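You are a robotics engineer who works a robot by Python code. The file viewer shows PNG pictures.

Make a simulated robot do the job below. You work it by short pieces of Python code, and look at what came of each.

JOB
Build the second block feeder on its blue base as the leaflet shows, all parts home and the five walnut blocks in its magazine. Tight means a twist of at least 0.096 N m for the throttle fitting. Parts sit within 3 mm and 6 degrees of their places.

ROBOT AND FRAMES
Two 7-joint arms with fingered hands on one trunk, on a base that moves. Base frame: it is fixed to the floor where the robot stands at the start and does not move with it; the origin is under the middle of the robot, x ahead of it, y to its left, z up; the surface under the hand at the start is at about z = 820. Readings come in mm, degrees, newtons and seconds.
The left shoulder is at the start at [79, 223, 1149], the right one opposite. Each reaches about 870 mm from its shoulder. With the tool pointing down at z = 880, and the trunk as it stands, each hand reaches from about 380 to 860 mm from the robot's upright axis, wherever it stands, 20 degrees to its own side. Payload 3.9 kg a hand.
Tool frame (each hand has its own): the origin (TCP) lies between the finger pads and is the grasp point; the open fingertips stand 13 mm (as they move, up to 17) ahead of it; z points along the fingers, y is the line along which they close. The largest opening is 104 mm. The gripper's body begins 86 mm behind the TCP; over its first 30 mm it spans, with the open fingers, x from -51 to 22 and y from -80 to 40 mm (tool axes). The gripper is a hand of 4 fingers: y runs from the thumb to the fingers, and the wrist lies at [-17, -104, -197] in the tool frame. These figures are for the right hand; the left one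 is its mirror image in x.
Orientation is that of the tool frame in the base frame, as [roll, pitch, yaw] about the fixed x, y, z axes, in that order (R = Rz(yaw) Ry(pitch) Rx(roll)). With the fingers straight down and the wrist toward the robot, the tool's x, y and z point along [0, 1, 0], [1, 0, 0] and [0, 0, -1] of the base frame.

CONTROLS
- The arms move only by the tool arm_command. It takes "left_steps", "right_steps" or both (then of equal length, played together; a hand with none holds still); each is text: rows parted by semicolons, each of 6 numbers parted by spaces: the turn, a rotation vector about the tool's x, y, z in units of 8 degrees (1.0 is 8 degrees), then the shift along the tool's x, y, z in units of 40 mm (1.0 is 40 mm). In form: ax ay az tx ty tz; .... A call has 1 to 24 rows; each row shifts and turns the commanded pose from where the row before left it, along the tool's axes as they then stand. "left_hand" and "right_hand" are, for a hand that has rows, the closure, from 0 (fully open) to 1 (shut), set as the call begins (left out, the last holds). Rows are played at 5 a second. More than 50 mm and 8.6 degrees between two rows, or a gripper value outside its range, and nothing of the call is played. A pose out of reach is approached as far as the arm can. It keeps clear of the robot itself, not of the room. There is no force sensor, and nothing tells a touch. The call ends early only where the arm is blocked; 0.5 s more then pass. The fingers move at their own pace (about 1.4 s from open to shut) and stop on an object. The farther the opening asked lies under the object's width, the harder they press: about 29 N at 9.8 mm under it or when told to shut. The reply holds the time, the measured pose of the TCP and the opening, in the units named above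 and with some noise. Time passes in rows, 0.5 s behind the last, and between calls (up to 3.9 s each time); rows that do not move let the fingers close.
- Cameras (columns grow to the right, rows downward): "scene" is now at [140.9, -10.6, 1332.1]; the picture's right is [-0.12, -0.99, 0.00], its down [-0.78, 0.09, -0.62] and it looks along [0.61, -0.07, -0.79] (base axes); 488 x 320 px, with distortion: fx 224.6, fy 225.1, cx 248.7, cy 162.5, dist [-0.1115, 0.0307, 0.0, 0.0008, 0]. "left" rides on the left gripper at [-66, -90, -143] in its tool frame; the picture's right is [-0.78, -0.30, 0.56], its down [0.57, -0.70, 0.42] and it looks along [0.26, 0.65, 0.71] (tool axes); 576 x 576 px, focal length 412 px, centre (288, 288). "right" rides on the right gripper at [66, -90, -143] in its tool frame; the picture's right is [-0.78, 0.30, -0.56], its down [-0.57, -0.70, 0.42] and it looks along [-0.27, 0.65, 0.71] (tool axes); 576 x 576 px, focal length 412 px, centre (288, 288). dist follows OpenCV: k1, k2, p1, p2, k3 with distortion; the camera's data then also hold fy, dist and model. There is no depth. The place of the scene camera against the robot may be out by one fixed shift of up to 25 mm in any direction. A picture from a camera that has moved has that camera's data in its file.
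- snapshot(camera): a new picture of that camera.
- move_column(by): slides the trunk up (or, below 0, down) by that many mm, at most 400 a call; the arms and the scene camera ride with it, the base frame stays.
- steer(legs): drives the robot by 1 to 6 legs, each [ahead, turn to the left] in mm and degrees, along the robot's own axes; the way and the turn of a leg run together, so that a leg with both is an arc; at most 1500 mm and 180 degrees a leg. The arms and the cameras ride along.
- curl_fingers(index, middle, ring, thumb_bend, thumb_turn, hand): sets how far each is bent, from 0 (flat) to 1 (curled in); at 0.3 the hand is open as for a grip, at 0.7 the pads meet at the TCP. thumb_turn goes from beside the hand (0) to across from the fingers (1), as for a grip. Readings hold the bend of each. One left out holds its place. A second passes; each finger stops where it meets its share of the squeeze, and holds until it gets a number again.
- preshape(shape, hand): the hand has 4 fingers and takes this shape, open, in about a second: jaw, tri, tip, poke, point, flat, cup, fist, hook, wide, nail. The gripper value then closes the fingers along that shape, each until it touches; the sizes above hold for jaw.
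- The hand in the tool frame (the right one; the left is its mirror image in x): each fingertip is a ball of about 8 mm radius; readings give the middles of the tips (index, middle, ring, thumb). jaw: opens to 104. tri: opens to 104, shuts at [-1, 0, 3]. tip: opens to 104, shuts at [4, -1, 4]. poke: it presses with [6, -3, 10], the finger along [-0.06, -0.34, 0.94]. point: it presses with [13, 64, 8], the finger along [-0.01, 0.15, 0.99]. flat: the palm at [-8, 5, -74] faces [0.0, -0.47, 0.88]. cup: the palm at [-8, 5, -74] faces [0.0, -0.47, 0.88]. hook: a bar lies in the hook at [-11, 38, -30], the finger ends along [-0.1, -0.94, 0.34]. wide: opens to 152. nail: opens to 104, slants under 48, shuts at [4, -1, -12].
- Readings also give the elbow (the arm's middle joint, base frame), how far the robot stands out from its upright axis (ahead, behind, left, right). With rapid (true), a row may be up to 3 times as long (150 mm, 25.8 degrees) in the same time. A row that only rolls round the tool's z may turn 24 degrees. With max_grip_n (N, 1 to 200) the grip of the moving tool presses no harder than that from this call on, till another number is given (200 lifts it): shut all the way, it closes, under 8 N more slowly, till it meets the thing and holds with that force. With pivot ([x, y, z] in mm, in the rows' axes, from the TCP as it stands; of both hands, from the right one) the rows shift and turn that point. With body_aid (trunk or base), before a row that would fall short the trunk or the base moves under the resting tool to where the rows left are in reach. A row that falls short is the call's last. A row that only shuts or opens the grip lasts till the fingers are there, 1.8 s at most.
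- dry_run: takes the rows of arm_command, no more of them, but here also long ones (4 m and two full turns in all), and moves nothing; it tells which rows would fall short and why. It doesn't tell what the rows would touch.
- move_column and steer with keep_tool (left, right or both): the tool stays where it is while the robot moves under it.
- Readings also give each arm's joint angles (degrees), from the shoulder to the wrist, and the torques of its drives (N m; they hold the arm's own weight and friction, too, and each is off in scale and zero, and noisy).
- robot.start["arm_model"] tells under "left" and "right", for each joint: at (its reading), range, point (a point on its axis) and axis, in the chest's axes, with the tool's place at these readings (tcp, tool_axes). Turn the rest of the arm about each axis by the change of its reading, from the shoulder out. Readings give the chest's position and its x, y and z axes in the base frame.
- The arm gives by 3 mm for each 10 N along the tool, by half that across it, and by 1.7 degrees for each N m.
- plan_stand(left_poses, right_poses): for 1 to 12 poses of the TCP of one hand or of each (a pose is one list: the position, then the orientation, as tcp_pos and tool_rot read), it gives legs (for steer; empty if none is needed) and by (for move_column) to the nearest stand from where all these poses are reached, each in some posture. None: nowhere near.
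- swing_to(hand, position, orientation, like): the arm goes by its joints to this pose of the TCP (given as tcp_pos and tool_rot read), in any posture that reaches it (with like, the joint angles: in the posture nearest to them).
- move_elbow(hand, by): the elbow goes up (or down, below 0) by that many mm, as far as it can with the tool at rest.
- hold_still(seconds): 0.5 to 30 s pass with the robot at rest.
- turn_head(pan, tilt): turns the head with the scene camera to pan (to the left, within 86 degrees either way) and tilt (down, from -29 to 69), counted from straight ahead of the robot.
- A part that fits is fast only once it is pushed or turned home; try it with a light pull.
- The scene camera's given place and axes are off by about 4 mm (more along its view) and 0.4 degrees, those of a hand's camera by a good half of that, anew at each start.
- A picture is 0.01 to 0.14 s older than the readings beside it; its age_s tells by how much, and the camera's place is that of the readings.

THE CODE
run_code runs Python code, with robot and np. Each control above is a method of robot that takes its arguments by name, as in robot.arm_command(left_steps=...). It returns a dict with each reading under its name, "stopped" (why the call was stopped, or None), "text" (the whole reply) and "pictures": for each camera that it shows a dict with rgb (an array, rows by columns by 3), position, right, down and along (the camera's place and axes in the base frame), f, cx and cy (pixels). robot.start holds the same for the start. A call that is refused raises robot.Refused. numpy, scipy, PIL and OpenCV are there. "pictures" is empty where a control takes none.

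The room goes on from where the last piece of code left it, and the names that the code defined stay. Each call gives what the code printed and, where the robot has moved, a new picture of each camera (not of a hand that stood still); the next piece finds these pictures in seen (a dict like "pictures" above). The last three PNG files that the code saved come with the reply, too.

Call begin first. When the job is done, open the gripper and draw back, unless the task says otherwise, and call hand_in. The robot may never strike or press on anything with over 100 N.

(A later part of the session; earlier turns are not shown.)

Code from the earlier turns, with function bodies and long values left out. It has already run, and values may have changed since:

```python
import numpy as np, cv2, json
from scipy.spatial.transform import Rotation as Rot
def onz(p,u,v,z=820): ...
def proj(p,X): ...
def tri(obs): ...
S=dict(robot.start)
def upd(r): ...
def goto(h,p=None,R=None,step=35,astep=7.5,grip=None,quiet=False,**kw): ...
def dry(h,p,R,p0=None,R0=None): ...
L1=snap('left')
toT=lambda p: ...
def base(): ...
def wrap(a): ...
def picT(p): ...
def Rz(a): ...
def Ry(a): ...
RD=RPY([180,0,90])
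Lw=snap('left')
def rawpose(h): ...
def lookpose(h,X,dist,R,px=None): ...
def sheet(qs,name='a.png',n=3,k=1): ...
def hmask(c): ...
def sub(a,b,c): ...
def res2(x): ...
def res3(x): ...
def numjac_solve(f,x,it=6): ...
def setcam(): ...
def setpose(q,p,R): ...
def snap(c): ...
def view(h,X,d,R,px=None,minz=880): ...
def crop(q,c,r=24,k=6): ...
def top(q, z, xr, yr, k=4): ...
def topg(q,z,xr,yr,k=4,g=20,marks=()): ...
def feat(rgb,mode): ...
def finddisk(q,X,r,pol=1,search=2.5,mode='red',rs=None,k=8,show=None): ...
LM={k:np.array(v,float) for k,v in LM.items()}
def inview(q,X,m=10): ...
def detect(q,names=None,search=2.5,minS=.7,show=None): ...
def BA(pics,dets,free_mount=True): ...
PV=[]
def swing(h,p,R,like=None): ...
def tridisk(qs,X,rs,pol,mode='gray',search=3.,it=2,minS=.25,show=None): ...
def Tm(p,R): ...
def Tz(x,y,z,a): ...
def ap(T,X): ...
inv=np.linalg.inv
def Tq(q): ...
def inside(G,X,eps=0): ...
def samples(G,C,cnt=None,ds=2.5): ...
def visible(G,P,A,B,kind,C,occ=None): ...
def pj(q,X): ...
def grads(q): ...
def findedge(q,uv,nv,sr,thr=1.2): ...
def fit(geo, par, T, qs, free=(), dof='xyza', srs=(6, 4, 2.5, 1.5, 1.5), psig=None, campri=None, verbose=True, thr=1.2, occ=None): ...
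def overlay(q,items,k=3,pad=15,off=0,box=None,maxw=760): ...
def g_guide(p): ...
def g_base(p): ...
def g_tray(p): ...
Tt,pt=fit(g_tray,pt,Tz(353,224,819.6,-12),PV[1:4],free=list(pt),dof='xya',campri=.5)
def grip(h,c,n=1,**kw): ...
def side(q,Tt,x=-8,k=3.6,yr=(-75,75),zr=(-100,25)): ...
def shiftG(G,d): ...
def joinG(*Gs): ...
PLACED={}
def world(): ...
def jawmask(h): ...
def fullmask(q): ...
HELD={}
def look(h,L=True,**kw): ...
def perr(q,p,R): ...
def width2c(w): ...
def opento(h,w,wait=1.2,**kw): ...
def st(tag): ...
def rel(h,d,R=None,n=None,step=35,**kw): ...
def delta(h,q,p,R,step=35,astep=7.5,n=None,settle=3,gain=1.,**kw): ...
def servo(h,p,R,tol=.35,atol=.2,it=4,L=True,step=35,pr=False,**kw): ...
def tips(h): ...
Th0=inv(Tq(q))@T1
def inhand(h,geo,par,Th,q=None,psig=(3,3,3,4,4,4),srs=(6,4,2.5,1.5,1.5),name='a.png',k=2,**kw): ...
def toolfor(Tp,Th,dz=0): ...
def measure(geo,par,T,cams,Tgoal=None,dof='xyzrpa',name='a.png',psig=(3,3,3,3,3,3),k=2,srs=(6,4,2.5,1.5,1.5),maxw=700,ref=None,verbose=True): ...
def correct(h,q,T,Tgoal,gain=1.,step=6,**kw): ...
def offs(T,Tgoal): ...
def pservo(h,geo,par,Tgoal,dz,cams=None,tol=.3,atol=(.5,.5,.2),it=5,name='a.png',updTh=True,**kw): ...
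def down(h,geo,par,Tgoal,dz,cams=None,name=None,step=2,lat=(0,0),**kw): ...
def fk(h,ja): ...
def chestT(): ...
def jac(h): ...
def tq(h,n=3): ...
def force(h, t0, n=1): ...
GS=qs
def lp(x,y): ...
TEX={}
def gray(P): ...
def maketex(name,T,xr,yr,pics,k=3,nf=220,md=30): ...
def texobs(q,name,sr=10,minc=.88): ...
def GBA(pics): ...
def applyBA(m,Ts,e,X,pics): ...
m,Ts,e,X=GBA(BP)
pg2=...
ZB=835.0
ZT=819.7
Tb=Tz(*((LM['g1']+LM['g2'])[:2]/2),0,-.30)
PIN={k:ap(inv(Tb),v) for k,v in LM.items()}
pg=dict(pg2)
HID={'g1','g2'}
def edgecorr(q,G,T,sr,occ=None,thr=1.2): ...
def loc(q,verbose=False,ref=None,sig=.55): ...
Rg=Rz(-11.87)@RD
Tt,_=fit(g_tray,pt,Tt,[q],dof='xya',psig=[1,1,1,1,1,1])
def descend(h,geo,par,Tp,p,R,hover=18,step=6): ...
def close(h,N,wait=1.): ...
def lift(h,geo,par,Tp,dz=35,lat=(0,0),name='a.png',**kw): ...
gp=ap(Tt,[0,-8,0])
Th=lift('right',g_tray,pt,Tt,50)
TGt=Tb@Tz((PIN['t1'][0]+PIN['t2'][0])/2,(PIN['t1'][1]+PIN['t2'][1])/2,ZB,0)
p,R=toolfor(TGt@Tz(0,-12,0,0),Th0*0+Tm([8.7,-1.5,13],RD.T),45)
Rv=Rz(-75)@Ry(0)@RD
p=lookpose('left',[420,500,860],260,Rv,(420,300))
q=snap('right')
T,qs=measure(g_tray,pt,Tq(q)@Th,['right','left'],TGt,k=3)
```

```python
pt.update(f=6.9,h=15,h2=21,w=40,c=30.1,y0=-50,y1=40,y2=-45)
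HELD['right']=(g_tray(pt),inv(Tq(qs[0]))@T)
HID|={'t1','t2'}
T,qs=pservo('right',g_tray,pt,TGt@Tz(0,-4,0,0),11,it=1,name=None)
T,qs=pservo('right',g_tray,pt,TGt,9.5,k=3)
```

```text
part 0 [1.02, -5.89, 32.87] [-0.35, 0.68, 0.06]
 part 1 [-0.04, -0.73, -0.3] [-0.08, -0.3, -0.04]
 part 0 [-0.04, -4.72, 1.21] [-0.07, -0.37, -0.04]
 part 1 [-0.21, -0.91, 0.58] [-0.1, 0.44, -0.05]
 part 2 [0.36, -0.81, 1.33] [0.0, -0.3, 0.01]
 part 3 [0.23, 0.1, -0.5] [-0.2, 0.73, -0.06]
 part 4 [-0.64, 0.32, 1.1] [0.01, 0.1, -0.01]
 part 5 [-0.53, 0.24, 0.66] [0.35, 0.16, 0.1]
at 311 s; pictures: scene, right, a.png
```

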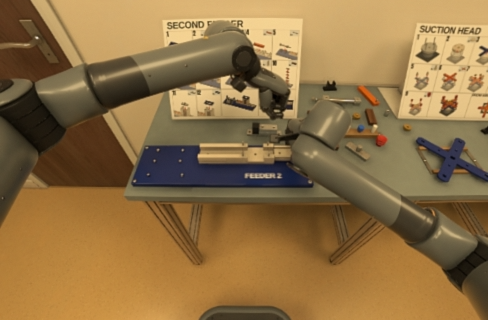

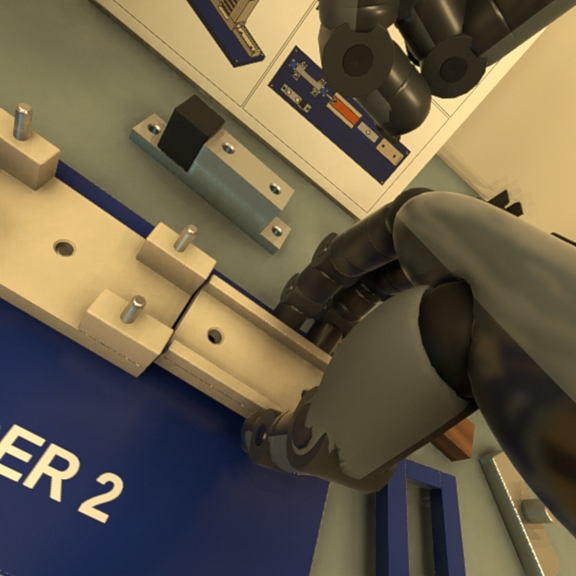

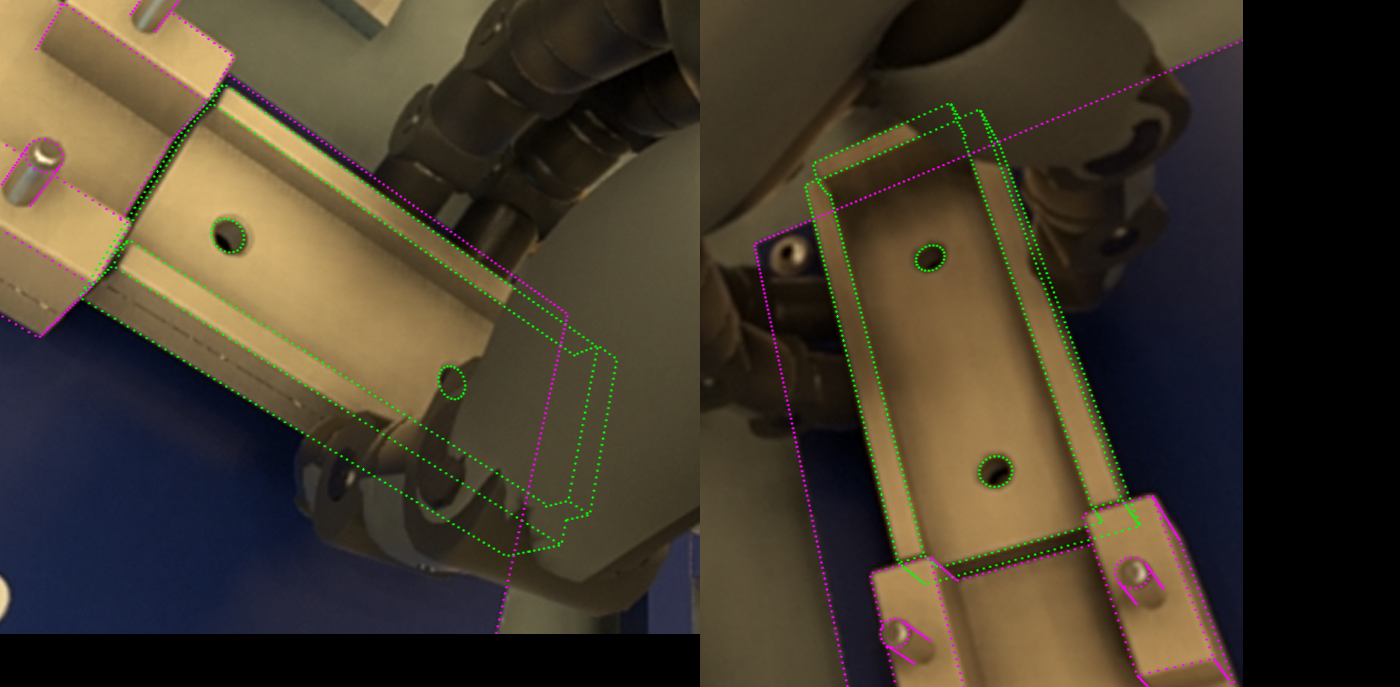

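```python
def correct(h,q,T,Tgoal,gain=1.,step=6,atol=(.5,.5,.2),**kw):
    e,a=offs(T,Tgoal);a2=np.where(abs(a)<np.array(atol)*.8,a,0);e2=np.array([0,0,e[2] if abs(e[2])<1.2 else 0])
    Tt=Tgoal@Tm(e2,Rot.from_rotvec(np.radians(a2)).as_matrix())@inv(T)@Tq(q)
    return delta(h,q,Tt[:3,3],Tt[:3,:3],step=step,gain=gain,astep=4,**kw)
def pservo(h,geo,par,Tgoal,dz,cams=None,tol=.35,atol=(.7,.7,.3),it=5,name='a.png',updTh=True,**kw):
    cams=cams or [h,'right' if h=='left' else 'left'];Tg_=Tgoal@Tz(0,0,dz,0)
    for i in range(it+1):
        q=snap(h);T,qs=measure(geo,par,Tq(q)@HELD[h][1],cams,None,name=name,verbose=False,**kw)
        qh=qs[cams.index(h)] if h in cams else q
        if h in cams: setpose(qh,qh['tcp']+fit.off[cams.index(h)],qh['R'])
        if updTh: HELD[h]=(geo(par),inv(Tq(qh))@T)
        e,a=offs(T,Tg_);print(' part',i,e.round(2).tolist(),a.round(2).tolist())
        if (abs(e[:2]).max()<tol and abs(e[2])<1.2 and (abs(a)<atol).all()) or i==it: break
        correct(h,qh,T,Tg_,gain=1. if np.linalg.norm(e)>3 else .65,atol=atol)
    return T,qs
def insert(h,geo,par,Tgoal,steps,e=(0,0,0),Fmax=14,free=6.5,t0=None,stopz=None,**kw):
    t0=tq(h,3) if t0 is None else t0;insert.t0=t0;insert.sum=0
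    for i,dz in enumerate(steps):
        lat=-.6*(Tgoal[:3,:3]@np.array([e[0],e[1],0]))[:2] if (i==0 or e[2]>free) else (0,0)
        T,e,a=down(h,geo,par,Tgoal,dz,lat=lat,**kw);F=force(h,t0,2);print('   F',F)
        if -F[2]>Fmax or abs(a).max()>3.5 or (stopz is not None and e[2]<stopz): break
    return T,e,a
def down(h,geo,par,Tgoal,dz,cams=None,name=None,step=2,lat=(0,0),**kw):
    cams=cams or [h,'right' if h=='left' else 'left']
    q=snap(h);delta(h,q,q['tcp']+[lat[0],lat[1],-dz],q['R'],step=step)
    q=snap(h);T,qs=measure(geo,par,Tq(q)@HELD[h][1],cams,None,name=name,verbose=False,**kw)
    qh=qs[cams.index(h)] if h in cams else q
    if h in cams: setpose(qh,qh['tcp']+fit.off[cams.index(h)],qh['R'])
    Tn=inv(Tq(qh))@T;d=inv(HELD[h][1])@Tn;HELD[h]=(geo(par),Tn)
    e,a=offs(T,Tgoal);print(' down',dz,'off',e.round(1).tolist(),a.round(1).tolist(),'slip',d[:3,3].round(1).tolist(),'z %.1f'%qh['tcp'][2],end='')
    return T,e,a
T,e,a=insert('right',g_tray,pt,TGt,[2,3,3,3,3,3,3],e=(-.53,.24,10),Fmax=11)
```

```text
down 2 off [-0.2, 0.0, 7.6] [0.3, -0.6, 0.1] slip [0.0, -0.5, -0.1] z 855.2   F [-0.4 -0.5 -0.3]
 down 3 off [-0.5, 0.3, 3.7] [1.3, -1.2, 0.2] slip [-0.2, -0.0, -0.1] z 851.5   F [ 0.9 -0.6  0.3]
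 down 3 off [-0.6, 0.2, 2.0] [-0.1, -0.6, 0.1] slip [0.2, -0.3, 0.1] z 849.6   F [ 0.4  0.9 -3.1]
 down 3 off [-0.7, 0.4, 1.8] [0.7, -0.2, 0.8] slip [-0.2, -0.8, -0.0] z 849.4   F [-0.4  2.7 -7.4]
 down 3 off [-0.8, 0.3, 1.6] [0.8, 0.3, 0.7] slip [-0.0, 0.3, 0.1] z 849.2   F [ -0.7   2.9 -11.8]
at 322 s; pictures: scene, right
```

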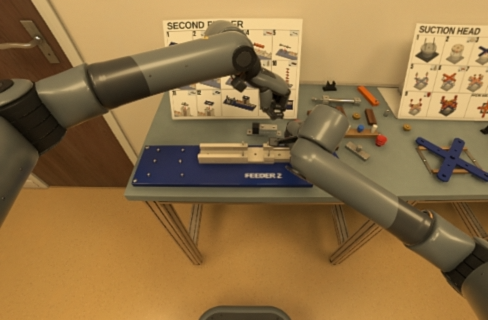

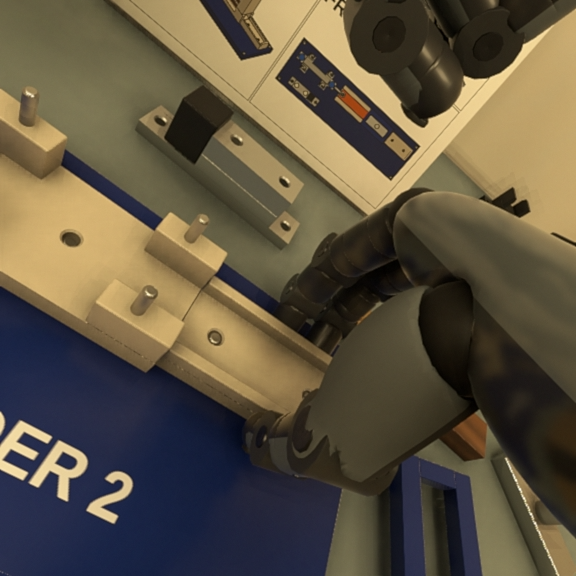

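```python
def pulltest(h,geo,par,Tgoal,steps,t0=None,Fp=3.5,**kw):
    t0=insert.t0 if t0 is None else t0;z0=None
    for dz in steps:
        T,e,a=down(h,geo,par,Tgoal,-dz,**kw);F=force(h,t0,2);print('   F',F)
        z0=e[2] if z0 is None else z0
        if F[2]>Fp or e[2]-z0>1.5: break
    return T,e,a
T,e,a=pulltest('right',g_tray,pt,TGt,[6,3,2,2,2])
```

```text
down -6 off [-0.5, 0.4, 1.7] [0.8, -0.4, 0.1] slip [0.1, 0.3, -0.2] z 849.5   F [ 0.8  1.  -1.3]
 down -3 off [-0.7, 0.6, 3.8] [1.0, -0.7, -0.2] slip [0.0, 0.4, -0.1] z 851.7   F [0.5 0.2 0.1]
at 325 s; pictures: scene
```

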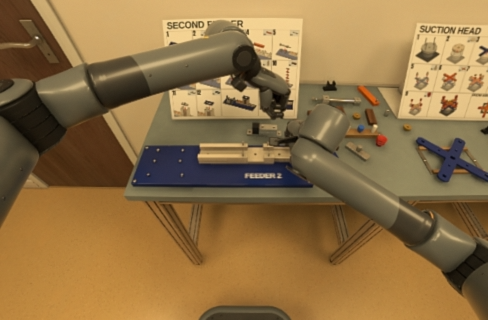

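```python
rel('right',[0,0,-3.5],step=2);upd(robot.hold_still(seconds=.5))
opento('right',54,max_grip_n=200);HELD.pop('right')
rel('right',[0,-10,45],step=12);upd(robot.hold_still(seconds=.5))
qs=[look('right',verbose=True),look('left',verbose=True)]
T,_=fit(g_tray,pt,TGt,qs,dof='xyzrpa',campri=.1);print(offs(T,TGt))
T,p2=fit(g_tray,pt,TGt,qs,dof='xyza',free=['f','h','h2','r'],campri=.1);print(offs(T,TGt))
T0_,p3=fit(g_tray,pt,Tz(353.4,223.8,ZT,-11.87),[setpose(q,q['p0'],q['R0']) for q in PV[1:4]],dof='xyza',free=['f','h','h2','r'],campri=.5)
sheet([overlay(q,[(g_tray(p2),T)],k=4) for q in qs],n=2)
```

```text
loc [7, 3, 0] 239 med 0.15 [-0.65, 0.26, 0.17, 0.01, 0.02, 0.01] [0.07, 0.05, 0.13]
 loc [14, 0, 0] 329 med 0.26 [-0.03, -0.77, -0.0, -0.01, -0.03, 0.04] [0.07, 0.07, 0.13]
fit n [220, 207] inl 0.84 med 0.21 pos [418.89, 503.24, 836.83] rpy [-0.01, 0.53, -0.17] sd [0.11, 0.11, 0.21, 0.22, 0.2, 0.08] {} off 0.1
(array([-0.5,  0.9,  1.8]), array([-0. ,  0.5,  0.1]))
fit n [220, 209] inl 0.87 med 0.20 pos [419.05, 503.12, 835.85] rpy [0.0, 0.0, -0.26] sd [0.11, 0.11, 0.37, 0.06] {'f': 7.34, 'h': 15.97, 'h2': 21.76, 'r': 3.44} off 0.1
(array([-0.3,  0.7,  0.9]), array([0., 0., 0.]))
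fit n [214, 226, 195] inl 0.96 med 0.13 pos [353.39, 223.65, 820.31] rpy [0.0, 0.0, -11.84] sd [0.29, 0.29, 0.59, 0.04] {'f': 6.51, 'h': 14.61, 'h2': 20.65, 'r': 3.02} off 0.4
at 331 s; pictures: scene, right, a.png
```

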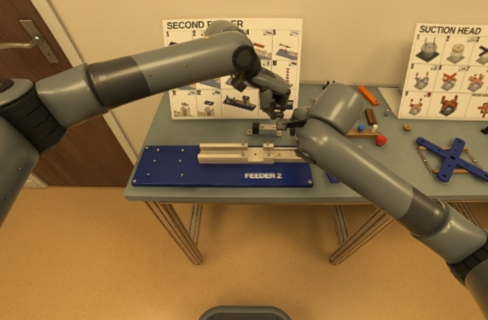

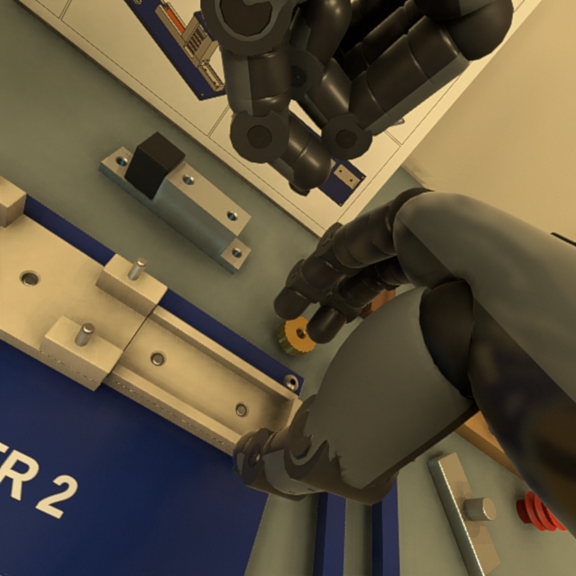

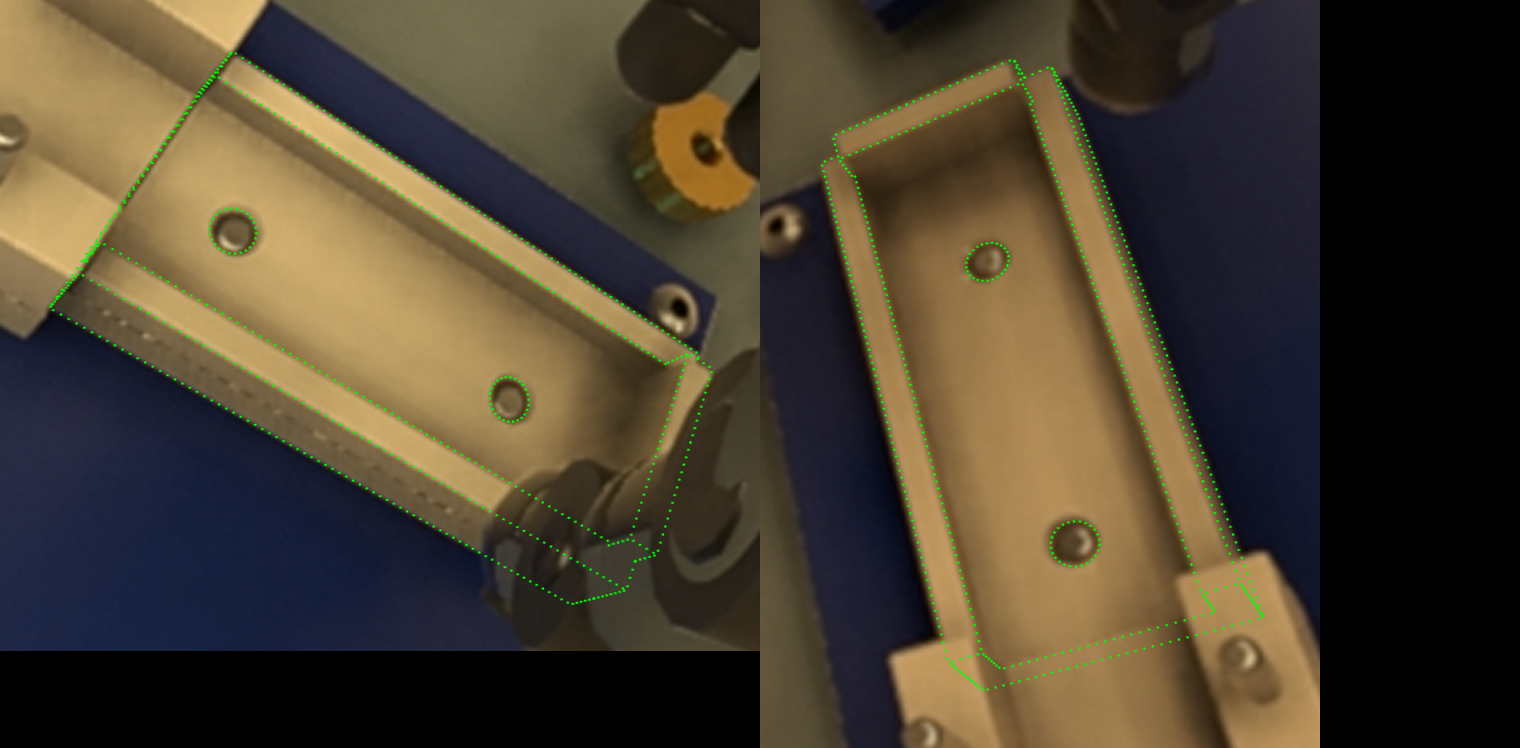

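```python
ZB=835.5;ZT=819.5
pg.update(f=9.85,h=26,ph=39.4);PLACED['guide']=shiftG(g_guide(pg),[-.15,-.1,ZB])
pt.update(f=7.6,h=16.1,h2=22,r=3.3);TGt=Tb@Tz(0,(PIN['t1'][1]+PIN['t2'][1])/2,ZB,0)
goto('left',[450,660,990],Rz(-75)@RD)
upd(robot.preshape(shape='poke',hand='right'));upd(robot.hold_still(seconds=1));tips('right')
def press(h,X,R,tip,Fgoal=18,maxd=22,hover=12,step=2.5,L=True):
    # tip: the pressing point in the tool frame
    p=np.array(X,float)-R@np.array(tip,float)
    goto(h,p+[0,0,hover+15],R,quiet=True);q=servo(h,p+[0,0,hover],R,tol=.7,atol=1,it=2,step=8,L=L)
    t0=tq(h,3);delta(h,q,p+[0,0,2],R,step=4);tot=0
    while tot<maxd:
        rel(h,[0,0,-step]);tot+=step;F=force(h,t0,2);q=look(h,L);print(' press',tot,'tip z %.1f'%(q['tcp']+q['R']@np.array(tip))[2],F,S[h+'_fingertips'][0])
        if -F[2]>Fgoal: break
    rel(h,[0,0,tot+hover],step=6)
press('right',ap(TGt,[0,0,7.6]),Rz(-.3)@RD,[6,-3,10],Fgoal=18)
```

```text
left at [450.6 660.6 989.4] err [ 0.6  0.6 -0.6] ang 0.7 w 0.0
right w 0.3 [[5.9, -10.7, -0.5], [-10.9, -3.4, -45.6], [-29.7, -7.0, -54.8], [17.7, -1.5, -34.2]] [0.74, 0.93, 0.95, 1.0, 0.85]
 servo end 2 [422.3, 496.5, 865.8] [0.08, 0.14, 0.66] [0.29, -0.09, 0.04]
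 press 2.5 tip z 841.5 [-0.3  0.2 -0.2] [6.0, -11.2, -2.0]
 press 5.0 tip z 841.6 [-1.1 -0.6 -3. ] [6.7, -9.7, -0.6]
 press 7.5 tip z 842.9 [ 0.3  1.6 -8.9] [6.0, -7.2, 0.5]
 press 10.0 tip z 842.7 [  2.7   3.5 -14.3] [6.0, -7.2, 0.5]
 press 12.5 tip z 842.4 [ -0.5   2.9 -16.9] [5.3, -8.0, 0.0]
 press 15.0 tip z 841.9 [ -2.6   2.5 -21. ] [6.3, -8.5, -1.8]
at 349 s; pictures: scene, right, left
```

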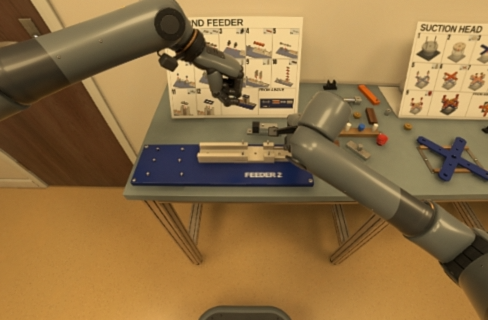

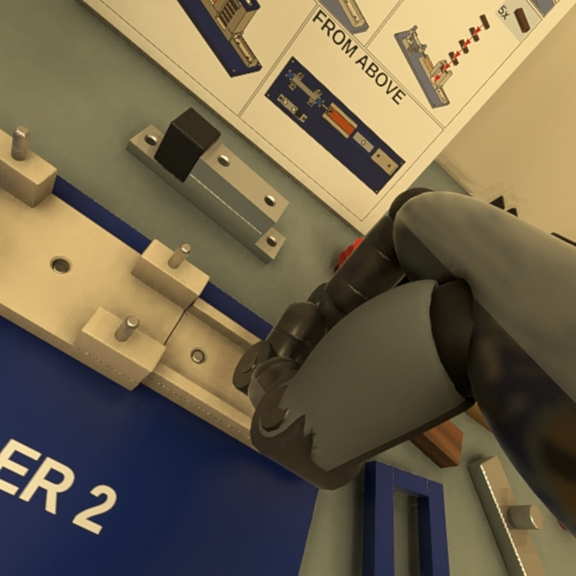

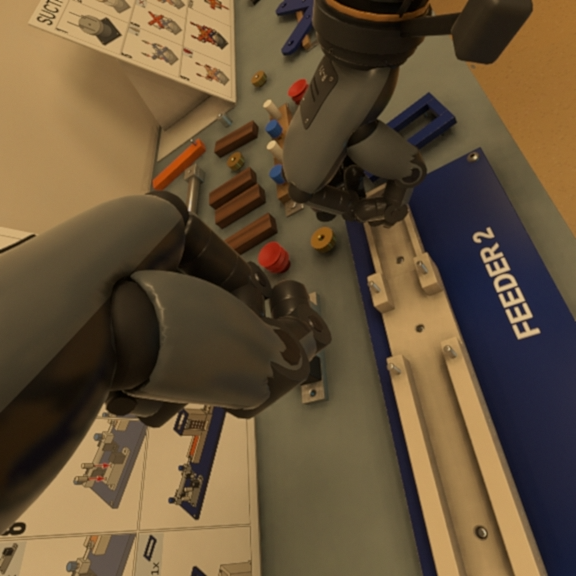

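```python
rel('right',[0,0,25])
upd(robot.preshape(shape='tri',hand='right'));opento('right',54)
gp=ap(TGt,[0,-8,0]);Rg=Rz(-.3)@RD
q=servo('right',[gp[0],gp[1],870],Rg,tol=.6,atol=.5,it=2,step=10)
delta('right',q,[gp[0],gp[1],851.3],Rg,step=6)
t0=tq('right',3);close('right',16)
q=look('right');HELD['right']=(g_tray(pt),inv(Tq(q))@TGt);print(q['tcp'])
insert.t0=t0
T,e,a=pulltest('right',g_tray,pt,TGt,[0,2,2,2])
```

```text
servo end 2 [419.2, 495.0, 869.4] [0.03, 0.63, -0.57] [0.26, 0.41, 0.03]
right w 33.7 [[8.2, 24.2, 4.1], [-11.3, 25.0, 3.6], [-29.9, -5.1, -63.8], [0.7, -26.0, 2.9]] [0.56, 0.57, 1.0, 0.57, 1.0]
[418.6 494.2 852. ]
 down 0 off [-0.3, -0.0, -0.3] [0.0, -0.1, 0.1] slip [-0.2, -0.0, -0.3] z 852.0   F [-1.  -0.1 -0.2]
 down -2 off [-0.3, -0.0, -0.3] [-0.1, -0.1, 0.1] slip [0.1, 0.0, -0.4] z 852.4   F [-1.5 -0.5  2.8]
 down -2 off [-0.2, -0.1, -0.3] [-0.1, -0.0, 0.1] slip [-0.2, 0.2, -0.5] z 852.9   F [ 0.1 -2.   6.9]
at 364 s; pictures: scene, right
```

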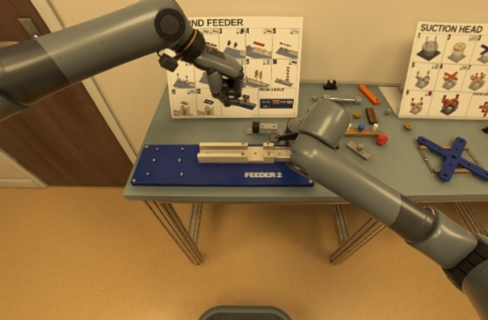

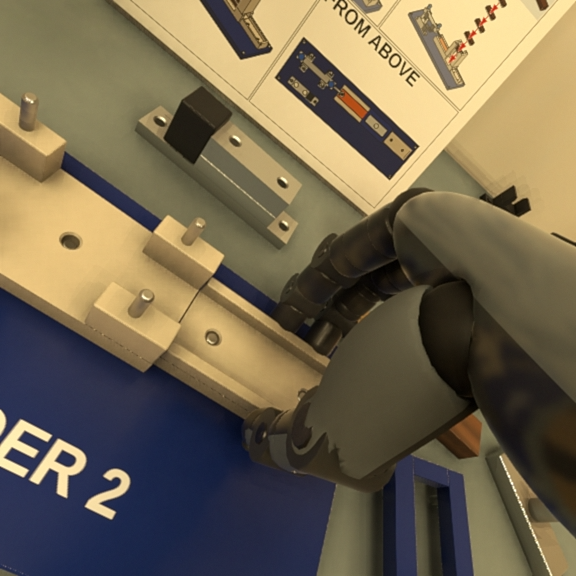

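```python
rel('right',[0,0,-4]);opento('right',56,max_grip_n=200);HELD.pop('right')
PLACED['tray']=shiftG(g_tray(pt),[-.2,(PIN['t1'][1]+PIN['t2'][1])/2,ZB-.3])
rel('right',[0,0,70],step=15)
def baseT():
    b=base();p=toT([b[0],b[1],0]);return np.array([p[0],p[1],wrap(b[2]+20.9)])
def travel(hs=('left','right'),z=1030,r=470):
    b=baseT()
    for h in hs:
        p=np.array([b[0],b[1],0])+Rz(b[2])@[r,230 if h=='left' else -230,z]
        q=snap(h)
        if q['tcp'][2]<z-60: goto(h,[q['tcp'][0],q['tcp'][1],z-60],quiet=True)
        goto(h,p,Rz(b[2])@RD,quiet=True)
def drive(n,t,hd=0,back=None):
    b=baseT();d=np.array([n,t])-b[:2];L_=np.linalg.norm(d);a=np.degrees(np.arctan2(d[1],d[0]))
    if back is None: back=abs(wrap(a-b[2]))>100
    if back: a=wrap(a+180);L_=-L_
    legs=[[0,float(wrap(a-b[2]))],[float(L_),0],[0,float(wrap(hd-a))]]
    legs=[l for l in legs if abs(l[0])>2 or abs(l[1])>.5]
    upd(robot.steer(legs=legs));print('base',baseT(),S['stands out'])
travel()
drive(-30,430)
upd(robot.preshape(shape='fist',hand='right'))
for h in('left','right'): q=look(h,verbose=True,sig=3)
```

```text
base [-28.4 428.7  -0.1] [541.0, 235.0, 525.0, 526.0]
 loc [121, 2, 1] 554 med 0.16 [-0.11, 0.37, 0.35, 0.0, -0.06, -0.01] [0.09, 0.09, 0.14]
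 loc [0, 0, 0] 0 med -1.00 [0.0, 0.0, 0.0, 0.0, 0.0, 0.0] [3.0, 3.0, 3.0]
at 384 s; pictures: scene, right, left
```

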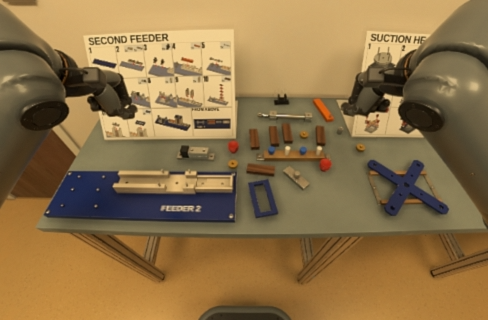

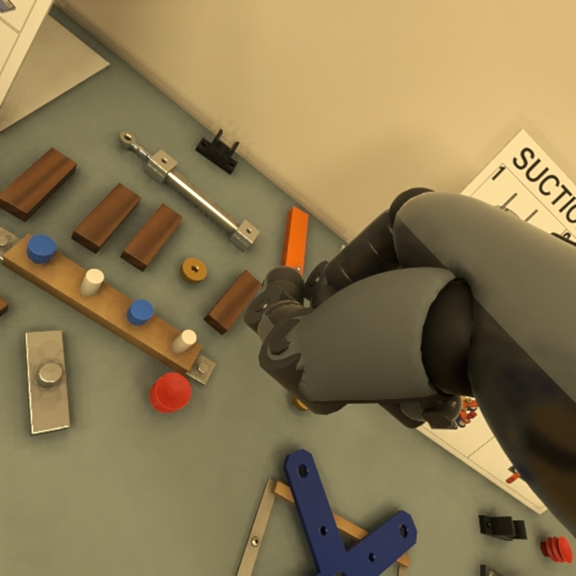

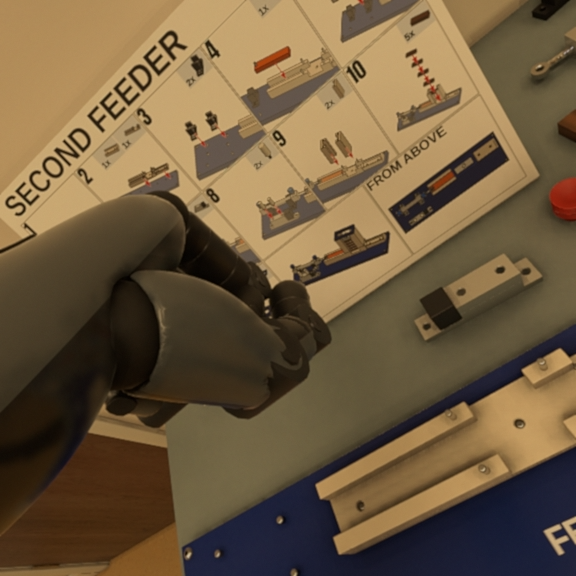

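```python
CV=[]
for a in [([762,295,832],210,Rz(0)@Ry(10)@RD),([762,295,832],215,Rz(45)@Ry(0)@RD),([762,295,832],215,Rz(-30)@Ry(5)@RD),([715,200,832],240,Rz(-15)@Ry(15)@RD),([690,320,832],230,Rz(10)@Ry(20)@RD)]:
    q=view('right',*a,px=(150,290))
    if q: q['mask']=hmask('right');CV.append(q);print(q['tcp'])
goto('right',[600,260,1000],RD)
sheet([crop(q,proj(q,[762,295,835])[0],64,4) for q in CV[:3]],'a.png',n=3)
sheet(CV[2:],'b.png',n=3,k=.8)
```

```text
skip [748.8 229.8 873.9] every row is in reach
right fingertips at the last pose, as now bent (base frame): [[789.0, -46.0, 929.0], [780.0, -63.0, 929.0], [771.0, -79.0, 931.0], [813.0, -38.0, 891.0]]
skip [791.9 232.8 875.3] right hand would fall short: row 7 (row 7: the arm is stretched; short by 33.0 mm and 4.0 degrees; no clear posture reaches the last pose from here; it does with the base 100.0 mm ahead and 0.0 to the
skip [713.  248.1 877.1] every row is in reach
right fingertips at the last pose, as now bent (base frame): [[761.0, -16.0, 932.0], [745.0, -26.0, 932.0], [729.0, -36.0, 934.0], [788.0, -24.0, 895.0]]
[681.8 142.8 903.8]
[690.4 255.  895.9]
right at [ 599.5  261.1 1000.6] err [-0.5  1.1  0.6] ang 0.3 w 0.1
Traceback (most recent call last):
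  File "code56", line 8, in <module>
    sheet(CV[2:],'b.png',n=3,k=.8)
    ~~~~~^^^^^^^^^^^^^^^^^^^^^^^^^
  File "code13", line 38, in sheet
    H=max(i.shape[0] for i in ims);W=max(i.shape[1] for i in ims)
ValueError: max() iterable argument is empty
at 390 s; pictures: scene, right, a.png
```

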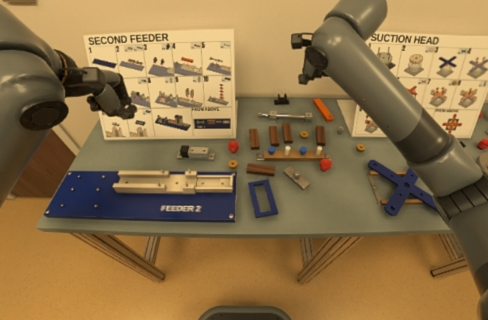

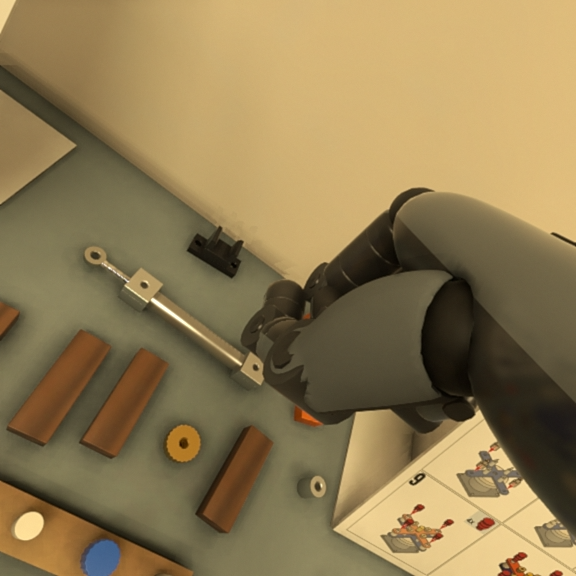

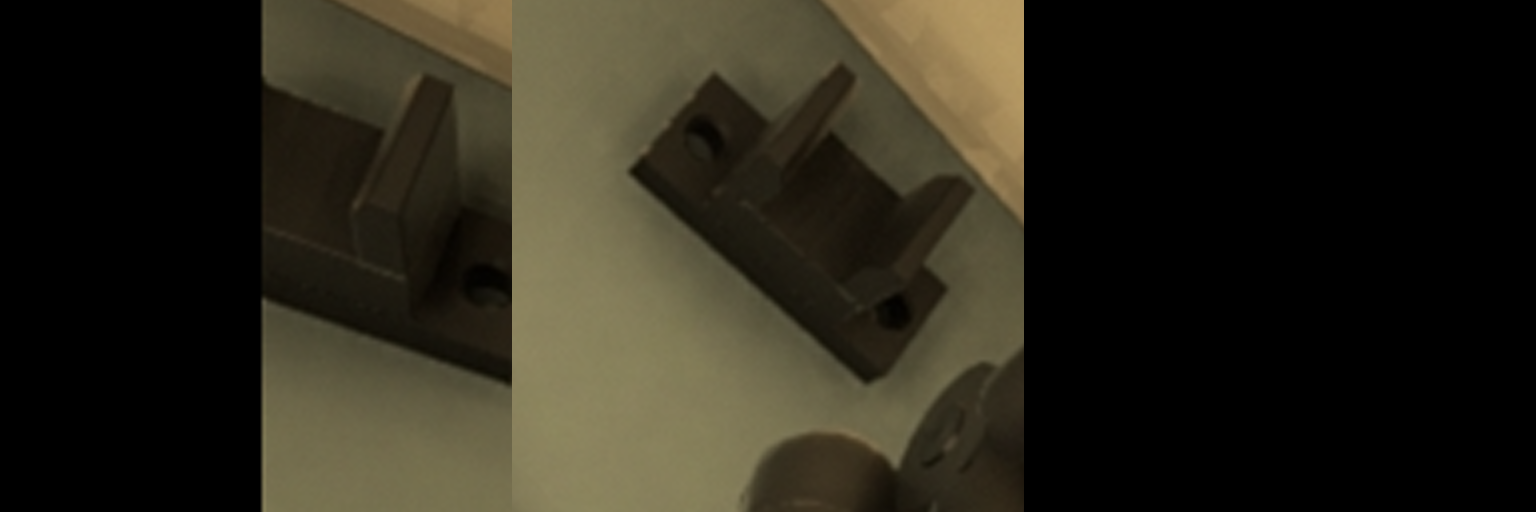

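```python
qn=fullmask(snap('right'));qn['mask']=hmask('right')
print('leaflet 2 corner before',onz(PV[6],327,483,821),'now',onz(qn,333,528,821))
print('stand 1 corner',onz(qn,76,146,821))
# wall foot
print([onz(qn,u,v,ZT) for u,v in((5,68),(150,186),(260,262))])
def g_clip(p):
    w=p['w']/2;L=p['L']/2;o=p['o']/2;i=p['i']/2
    return dict(box=[(-L,L,-w,w,0,p['b']),(-o,o,-w,w,p['b']-1,p['s']),(-o,-i,-w,w,p['s']-1,p['h']),(i,o,-w,w,p['s']-1,p['h'])],circ=[(20.05,0,p['b'],p['r']),(-20.05,0,p['b'],p['r'])])
pc=dict(w=18,L=50,o=27,i=17,b=7,s=18,h=33,r=3.2)
QC=[CV[0],CV[1],qn,PV[5],PV[6],PV[0]]
print(tridisk([CV[1],qn,PV[5],PV[6]],[768,313,827],[3.],-1,search=5,minS=.1)[:2],tridisk([CV[0],CV[1],PV[5],PV[6]],[771,273,827],[3.],-1,search=5,minS=.1)[:2])
Tc1,pc=fit(g_clip,pc,Tz(769,293,ZT,94),QC,free=list(pc),dof='xya',campri=.5,thr=.7,srs=(8,6,4,2.5,1.5,1.5))
sheet([overlay(q,[(g_clip(pc),Tc1)],k=4,off=o,pad=8) for q,o in list(zip(QC,fit.off))[:5]],n=3)
```

```text
leaflet 2 corner before [605.1  82.9 821. ] now [606.8  83.8 821. ]
stand 1 corner [787.  450.8 821. ]
[array([813.5, 538.2, 819.5]), array([802.7, 381.9, 819.5]), array([808.5, 248.6, 819.5])]
(array([769.9, 313.4, 830.7]), [0.59, 0.81, 0.59, 0.76]) (array([774.8, 272.9, 828.7]), [0.33, 0.67, 0.72, 0.33])
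fit n [67, 98, 106, 101, 104, 114] inl 0.75 med 0.25 pos [773.82, 293.39, 819.5] rpy [0.0, 0.0, 94.78] sd [0.57, 0.21, 0.19] {'w': 19.74, 'L': 51.76, 'o': 27.62, 'i': 17.24, 'b': 2.66, 's': 19.39, 'h': 35.01, 'r': 10.75} off 0.7
at 390 s; pictures: a.png
```

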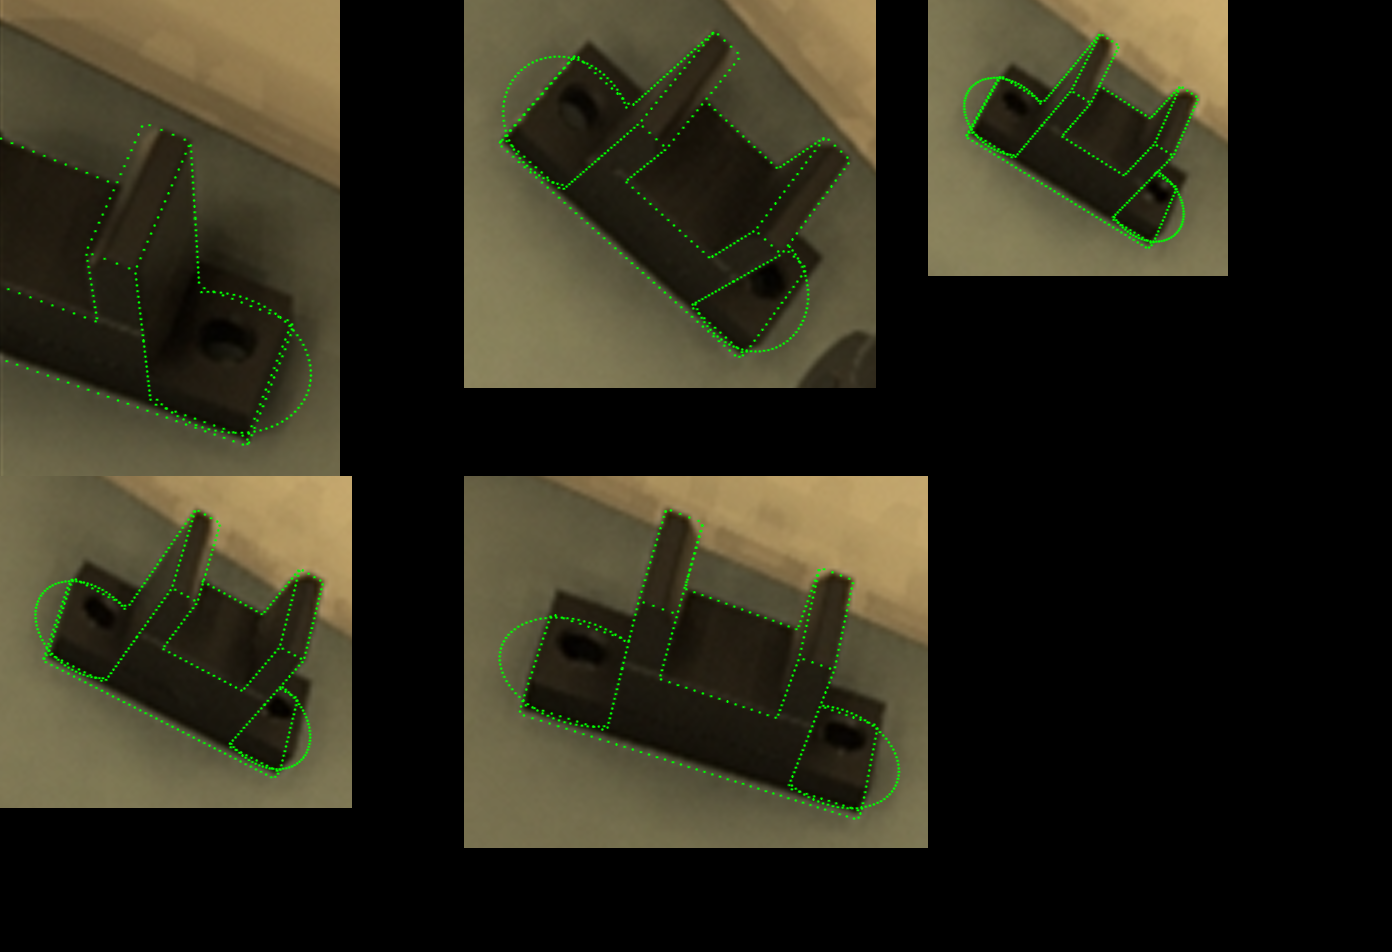

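```python
pc=dict(w=20,L=52,o=27.5,i=17.3,b=8,s=19.5,h=35,r=3.2)
Tc1,pc=fit(g_clip,pc,Tz(774.2,293.3,ZT,95),QC,free=[k for k in pc if k!='r'],dof='xya',campri=.5,thr=.7,srs=(3,2.5,1.5,1.5))
A=[overlay(q,[(g_clip(pc),Tc1)],k=4,off=o,pad=8) for q,o in list(zip(QC,fit.off))[1:5:3]]
# cylinder: y along it, eye toward -y; z=0 at the underside of its end blocks
def g_cyl(p):
    w=p['w']/2;zc=p['h']/2
    return dict(box=[(-w,w,p['d']/2-p['l']/2,p['d']/2+p['l']/2,0,p['h']),(-w,w,-p['d']/2-p['l']/2,-p['d']/2+p['l']/2,0,p['h'])],
      cyl=[(1,0,zc,-p['d']/2,p['d']/2,p['rb']),(1,0,zc,p['ye']+4,-p['d']/2,p['rr']),(2,0,p['ye'],p['e0'],p['e1'],p['re'])],
      circ=[(0,p['d']/2,p['h'],p['rp']),(0,-p['d']/2,p['h'],p['rp']),(0,p['ye'],p['e1'],p['rh'])])
QY=[CV[1],qn,PV[4],PV[5],PV[0]]
a,b,c=tridisk(QY,[690,333,842],[2.6],-1,search=6)[0],tridisk([PV[4],PV[6],CV[0],PV[0]],[683,220,842],[2.6],-1,search=6)[0],tridisk(QY,[691,374,835],[3.],-1,search=6)[0];print(a,b,c)
def g_push(p):
    w=p['w']/2
    return dict(box=[(-w,w,-p['L']/2,p['L']/2,0,p['h'])],cyl=[(2,0,p['yp'],p['h']-1,p['ph'],p['pr'])])
pp=dict(w=25,L=104,h=14,yp=44,ph=26,pr=2.5)
QP=[CV[0],PV[4],PV[0],PV[1],PV[6]]
Tp,pp=fit(g_push,pp,Tz(730,153,ZT,104),QP,free=list(pp),dof='xya',campri=.5,srs=(10,8,6,4,2.5,1.5,1.5))
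A+=[overlay(q,[(g_push(pp),Tp)],k=2.5,off=o,pad=8,maxw=500) for q,o in list(zip(QP,fit.off))[:2]]
sheet(A,n=4)
```

```text
fit n [86, 134, 146, 140, 142, 137] inl 0.83 med 0.16 pos [775.07, 293.3, 819.5] rpy [0.0, 0.0, 94.94] sd [0.27, 0.21, 0.13] {'w': 19.9, 'L': 51.6, 'o': 27.78, 'i': 17.44, 'b': 7.3, 's': 17.83, 'h': 33.58} off 0.9
[692.2 330.5 842. ] [684.8 215.  841.8] [694.8 373.3 834.2]
fit n [154, 165, 125, 146, 76] inl 0.94 med 0.15 pos [730.8, 152.9, 819.5] rpy [0.0, 0.0, 103.9] sd [0.31, 0.26, 0.06] {'w': 25.13, 'L': 112.67, 'h': 12.46, 'yp': 45.09, 'ph': 26.0, 'pr': 0.01} off 0.9
at 390 s; pictures: a.png
```

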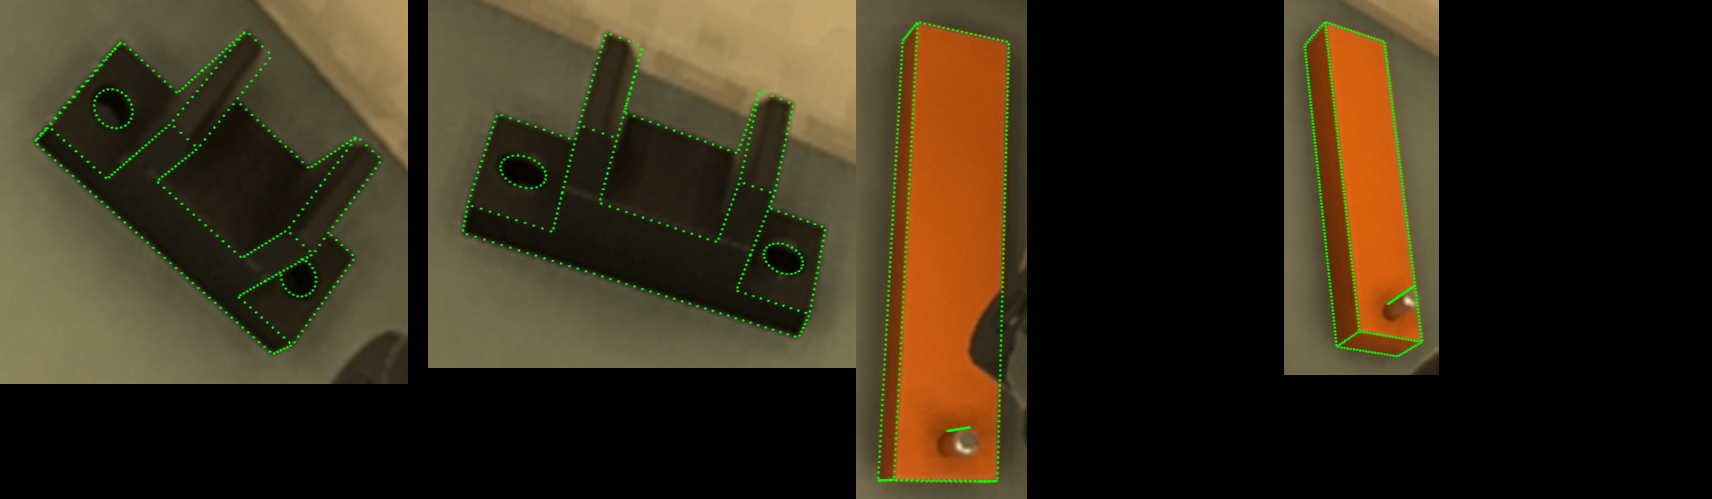

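```python
print('switch',tri([(Lw,107,85),(picT(L1),41.5,93.5)]),tri([(Lw,66,128),(picT(L1),13,119.5)]))
pp.update(yp=49,pr=2.5,ph=25)
Tp,pp=fit(g_push,pp,Tp,QP,free=list(pp),dof='xya',campri=.5,srs=(3,2.5,1.5,1.5))
py=dict(w=22,h=22,l=22,d=115.7,rb=8,rr=3,ye=-101,e0=7.5,e1=14.5,re=7.5,rp=2.6,rh=3)
QY=[CV[1],qn,PV[4],PV[5],PV[6],CV[0]]
Ty,py=fit(g_cyl,py,Tz(688.5,272.7,ZT,176.4),QY,free=list(py),dof='xya',campri=.5,srs=(4,3,2.5,1.5,1.5))
sheet([overlay(q,[(g_cyl(py),Ty)],k=3,off=o,pad=8,maxw=700) for q,o in list(zip(QY,fit.off))[:3:2]],n=2)
for tilt in(20,30):
    R=Rz(4.9)@Ry(-tilt)@Rz(90)@RD
    p=ap(Tc1,[0,0,26])-R@[4,0,3.5];print(p,dry('right',p,R))
```

```text
switch (array([ 818.4, 1014.5, 1146.6]), [0.17, 0.17]) (array([ 818.1, 1090.7, 1147.2]), [0.12, 0.12])
fit n [165, 172, 128, 154, 76] inl 0.94 med 0.15 pos [730.79, 152.89, 819.5] rpy [0.0, 0.0, 103.91] sd [0.31, 0.26, 0.06] {'w': 25.14, 'L': 112.72, 'h': 12.45, 'yp': 48.0, 'ph': 23.76, 'pr': 2.82} off 0.9
fit n [264, 229, 306, 194, 150, 72] inl 0.83 med 0.17 pos [689.39, 272.57, 819.5] rpy [0.0, 0.0, 176.29] sd [0.23, 0.21, 0.03] {'w': 22.65, 'h': 21.08, 'l': 22.2, 'd': 116.14, 'rb': 7.94, 'rr': 3.04, 'ye': -101.54, 'e0': 7.73, 'e1': 13.49, 're': 8.06, 'rp': 2.86, 'rh': 3.82} off 1.0
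[777.6 293.5 850.2] right hand would fall short: row 7 (row 7: the arm is stretched; short by 34.0 mm and 14.0 degrees; no clear posture reaches the last pose from here; it does with the base 100.0 mm ahead and 0.0 to the left; with body_aid the robot looks for a place from which the rows are in reach)
right fingertips at the last pose, as now bent (base frame): [[806.0, -2.0, 900.0], [823.0, -9.0, 906.0], [837.0, -16.0, 917.0], [812.0, 17.0, 860.0]]
[776.8 293.4 850.5] right hand would fall short: row 7 (row 7: the arm is stretched; short by 12.0 mm and 5.0 degrees; no clear posture reaches the last pose from here; it does with the base 100.0 mm ahead and 0.0 to the left; it does with the tool turned by [-23.0, -15.0, -11.0] degrees about the base axes; with body_aid the robot looks for a place from which the rows are in reach)
right fingertips at the last pose, as now bent (base frame): [[797.0, 0.0, 895.0], [813.0, -6.0, 904.0], [825.0, -13.0, 918.0], [810.0, 18.0, 856.0]]
at 390 s; pictures: scene, a.png
```

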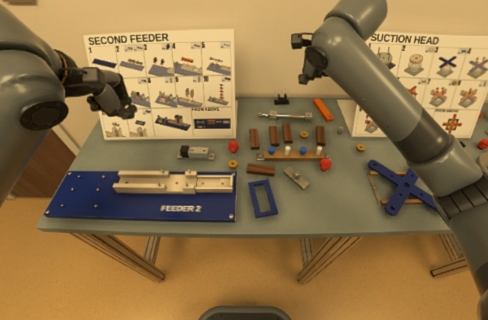

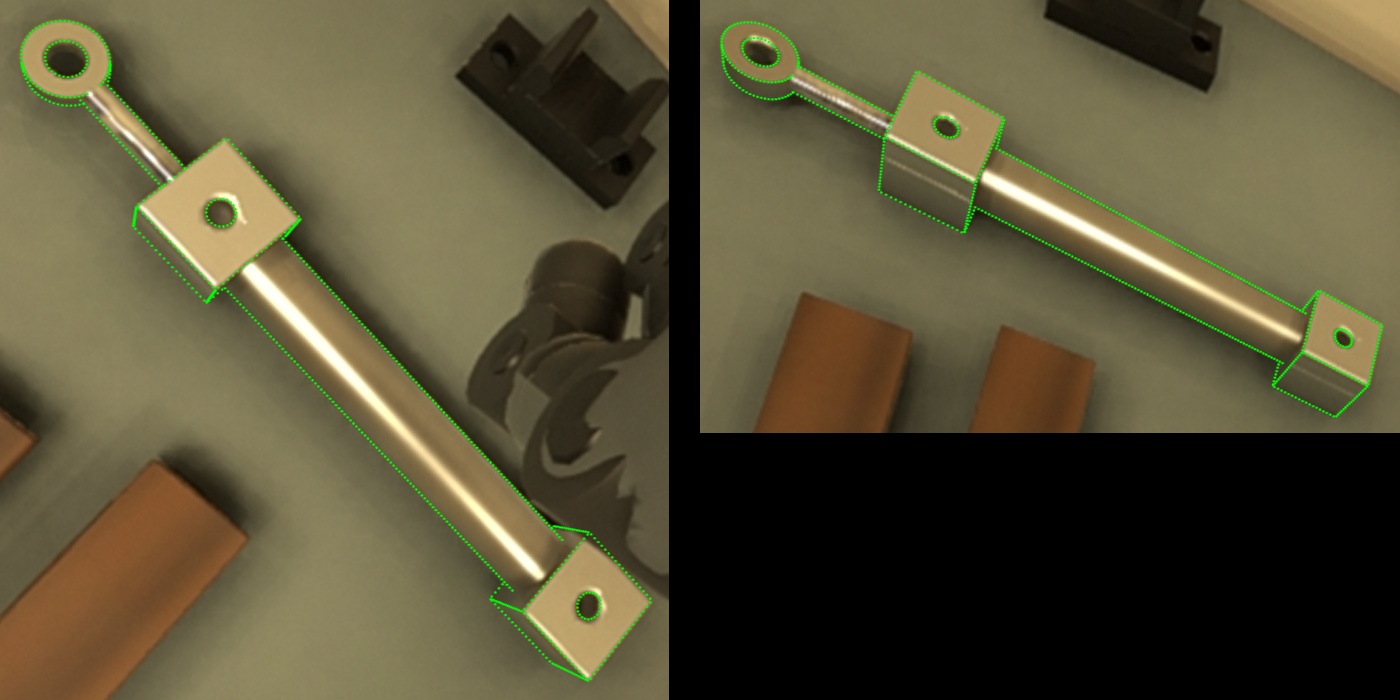

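```python
goto('right',[520,260,1010],RD)
upd(robot.steer(legs=[[60,0]]));print(baseT())
upd(robot.preshape(shape='tip',hand='right'));opento('right',42,wait=1.5);tips('right')
def pinchR(h,w,Rn):
    # turn the hand so that the line between the two tips lies along the nominal tool y
    a=np.degrees(np.arctan2(8.3,w+13));return Rn@Rz(a if h=='right' else -a)
def pinchP(h): return np.array([4.2 if h=='right' else -4.2,-.5,3.4])
R=pinchR('right',27.8,Rz(4.9)@Ry(-22)@Rz(90)@RD)
p=ap(Tc1,[0,0,24])-R@pinchP('right');Rc1,pc1=R,p
print(p,dry('right',p,R)[:300])
goto('right',[680,290,960],R)
goto('right',p+[-20,0,45],R,step=15)
q=look('right',L=False);T1,_=fit(g_clip,pc,Tc1,[q],dof='xya',thr=.7,psig=[1,1,1,1,1,1]);print(S['right_elbow'],S['right_joint angles'])
```

```text
right at [ 519.9  259.1 1010. ] err [-0.1 -0.9  0. ] ang 0.4 w 0.1
[ 28.5 431.1  -0.3]
right w 42.2 [[9.5, 28.3, 4.7], [-10.7, -3.2, -46.2], [-29.9, -6.8, -53.4], [-0.3, -29.9, 3.1]] [0.55, 0.93, 0.95, 0.55, 1.0]
[777.7 293.2 848.2] every row is in reach
right fingertips at the last pose, as now bent (base frame): [[838.0, 24.0, 842.0], [823.0, -7.0, 894.0], [834.0, -18.0, 908.0], [819.0, -31.0, 842.0]]
right at [680.  290.1 959.6] err [ 0.   0.1 -0.4] ang 0.2 w 42.7
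right at [757.9 292.6 892.3] err [ 0.2 -0.6 -1. ] ang 0.1 w 42.7
fit n [135] inl 0.73 med 0.32 pos [776.39, 294.33, 819.5] rpy [0.0, 0.0, 95.12] sd [0.07, 0.08, 0.23] {} 
[360.8, -41.0, 1029.9] [52.1, 35.3, -30.7, 72.2, 78.6, -65.3, -65.0]
at 402 s; pictures: scene, right, left
```

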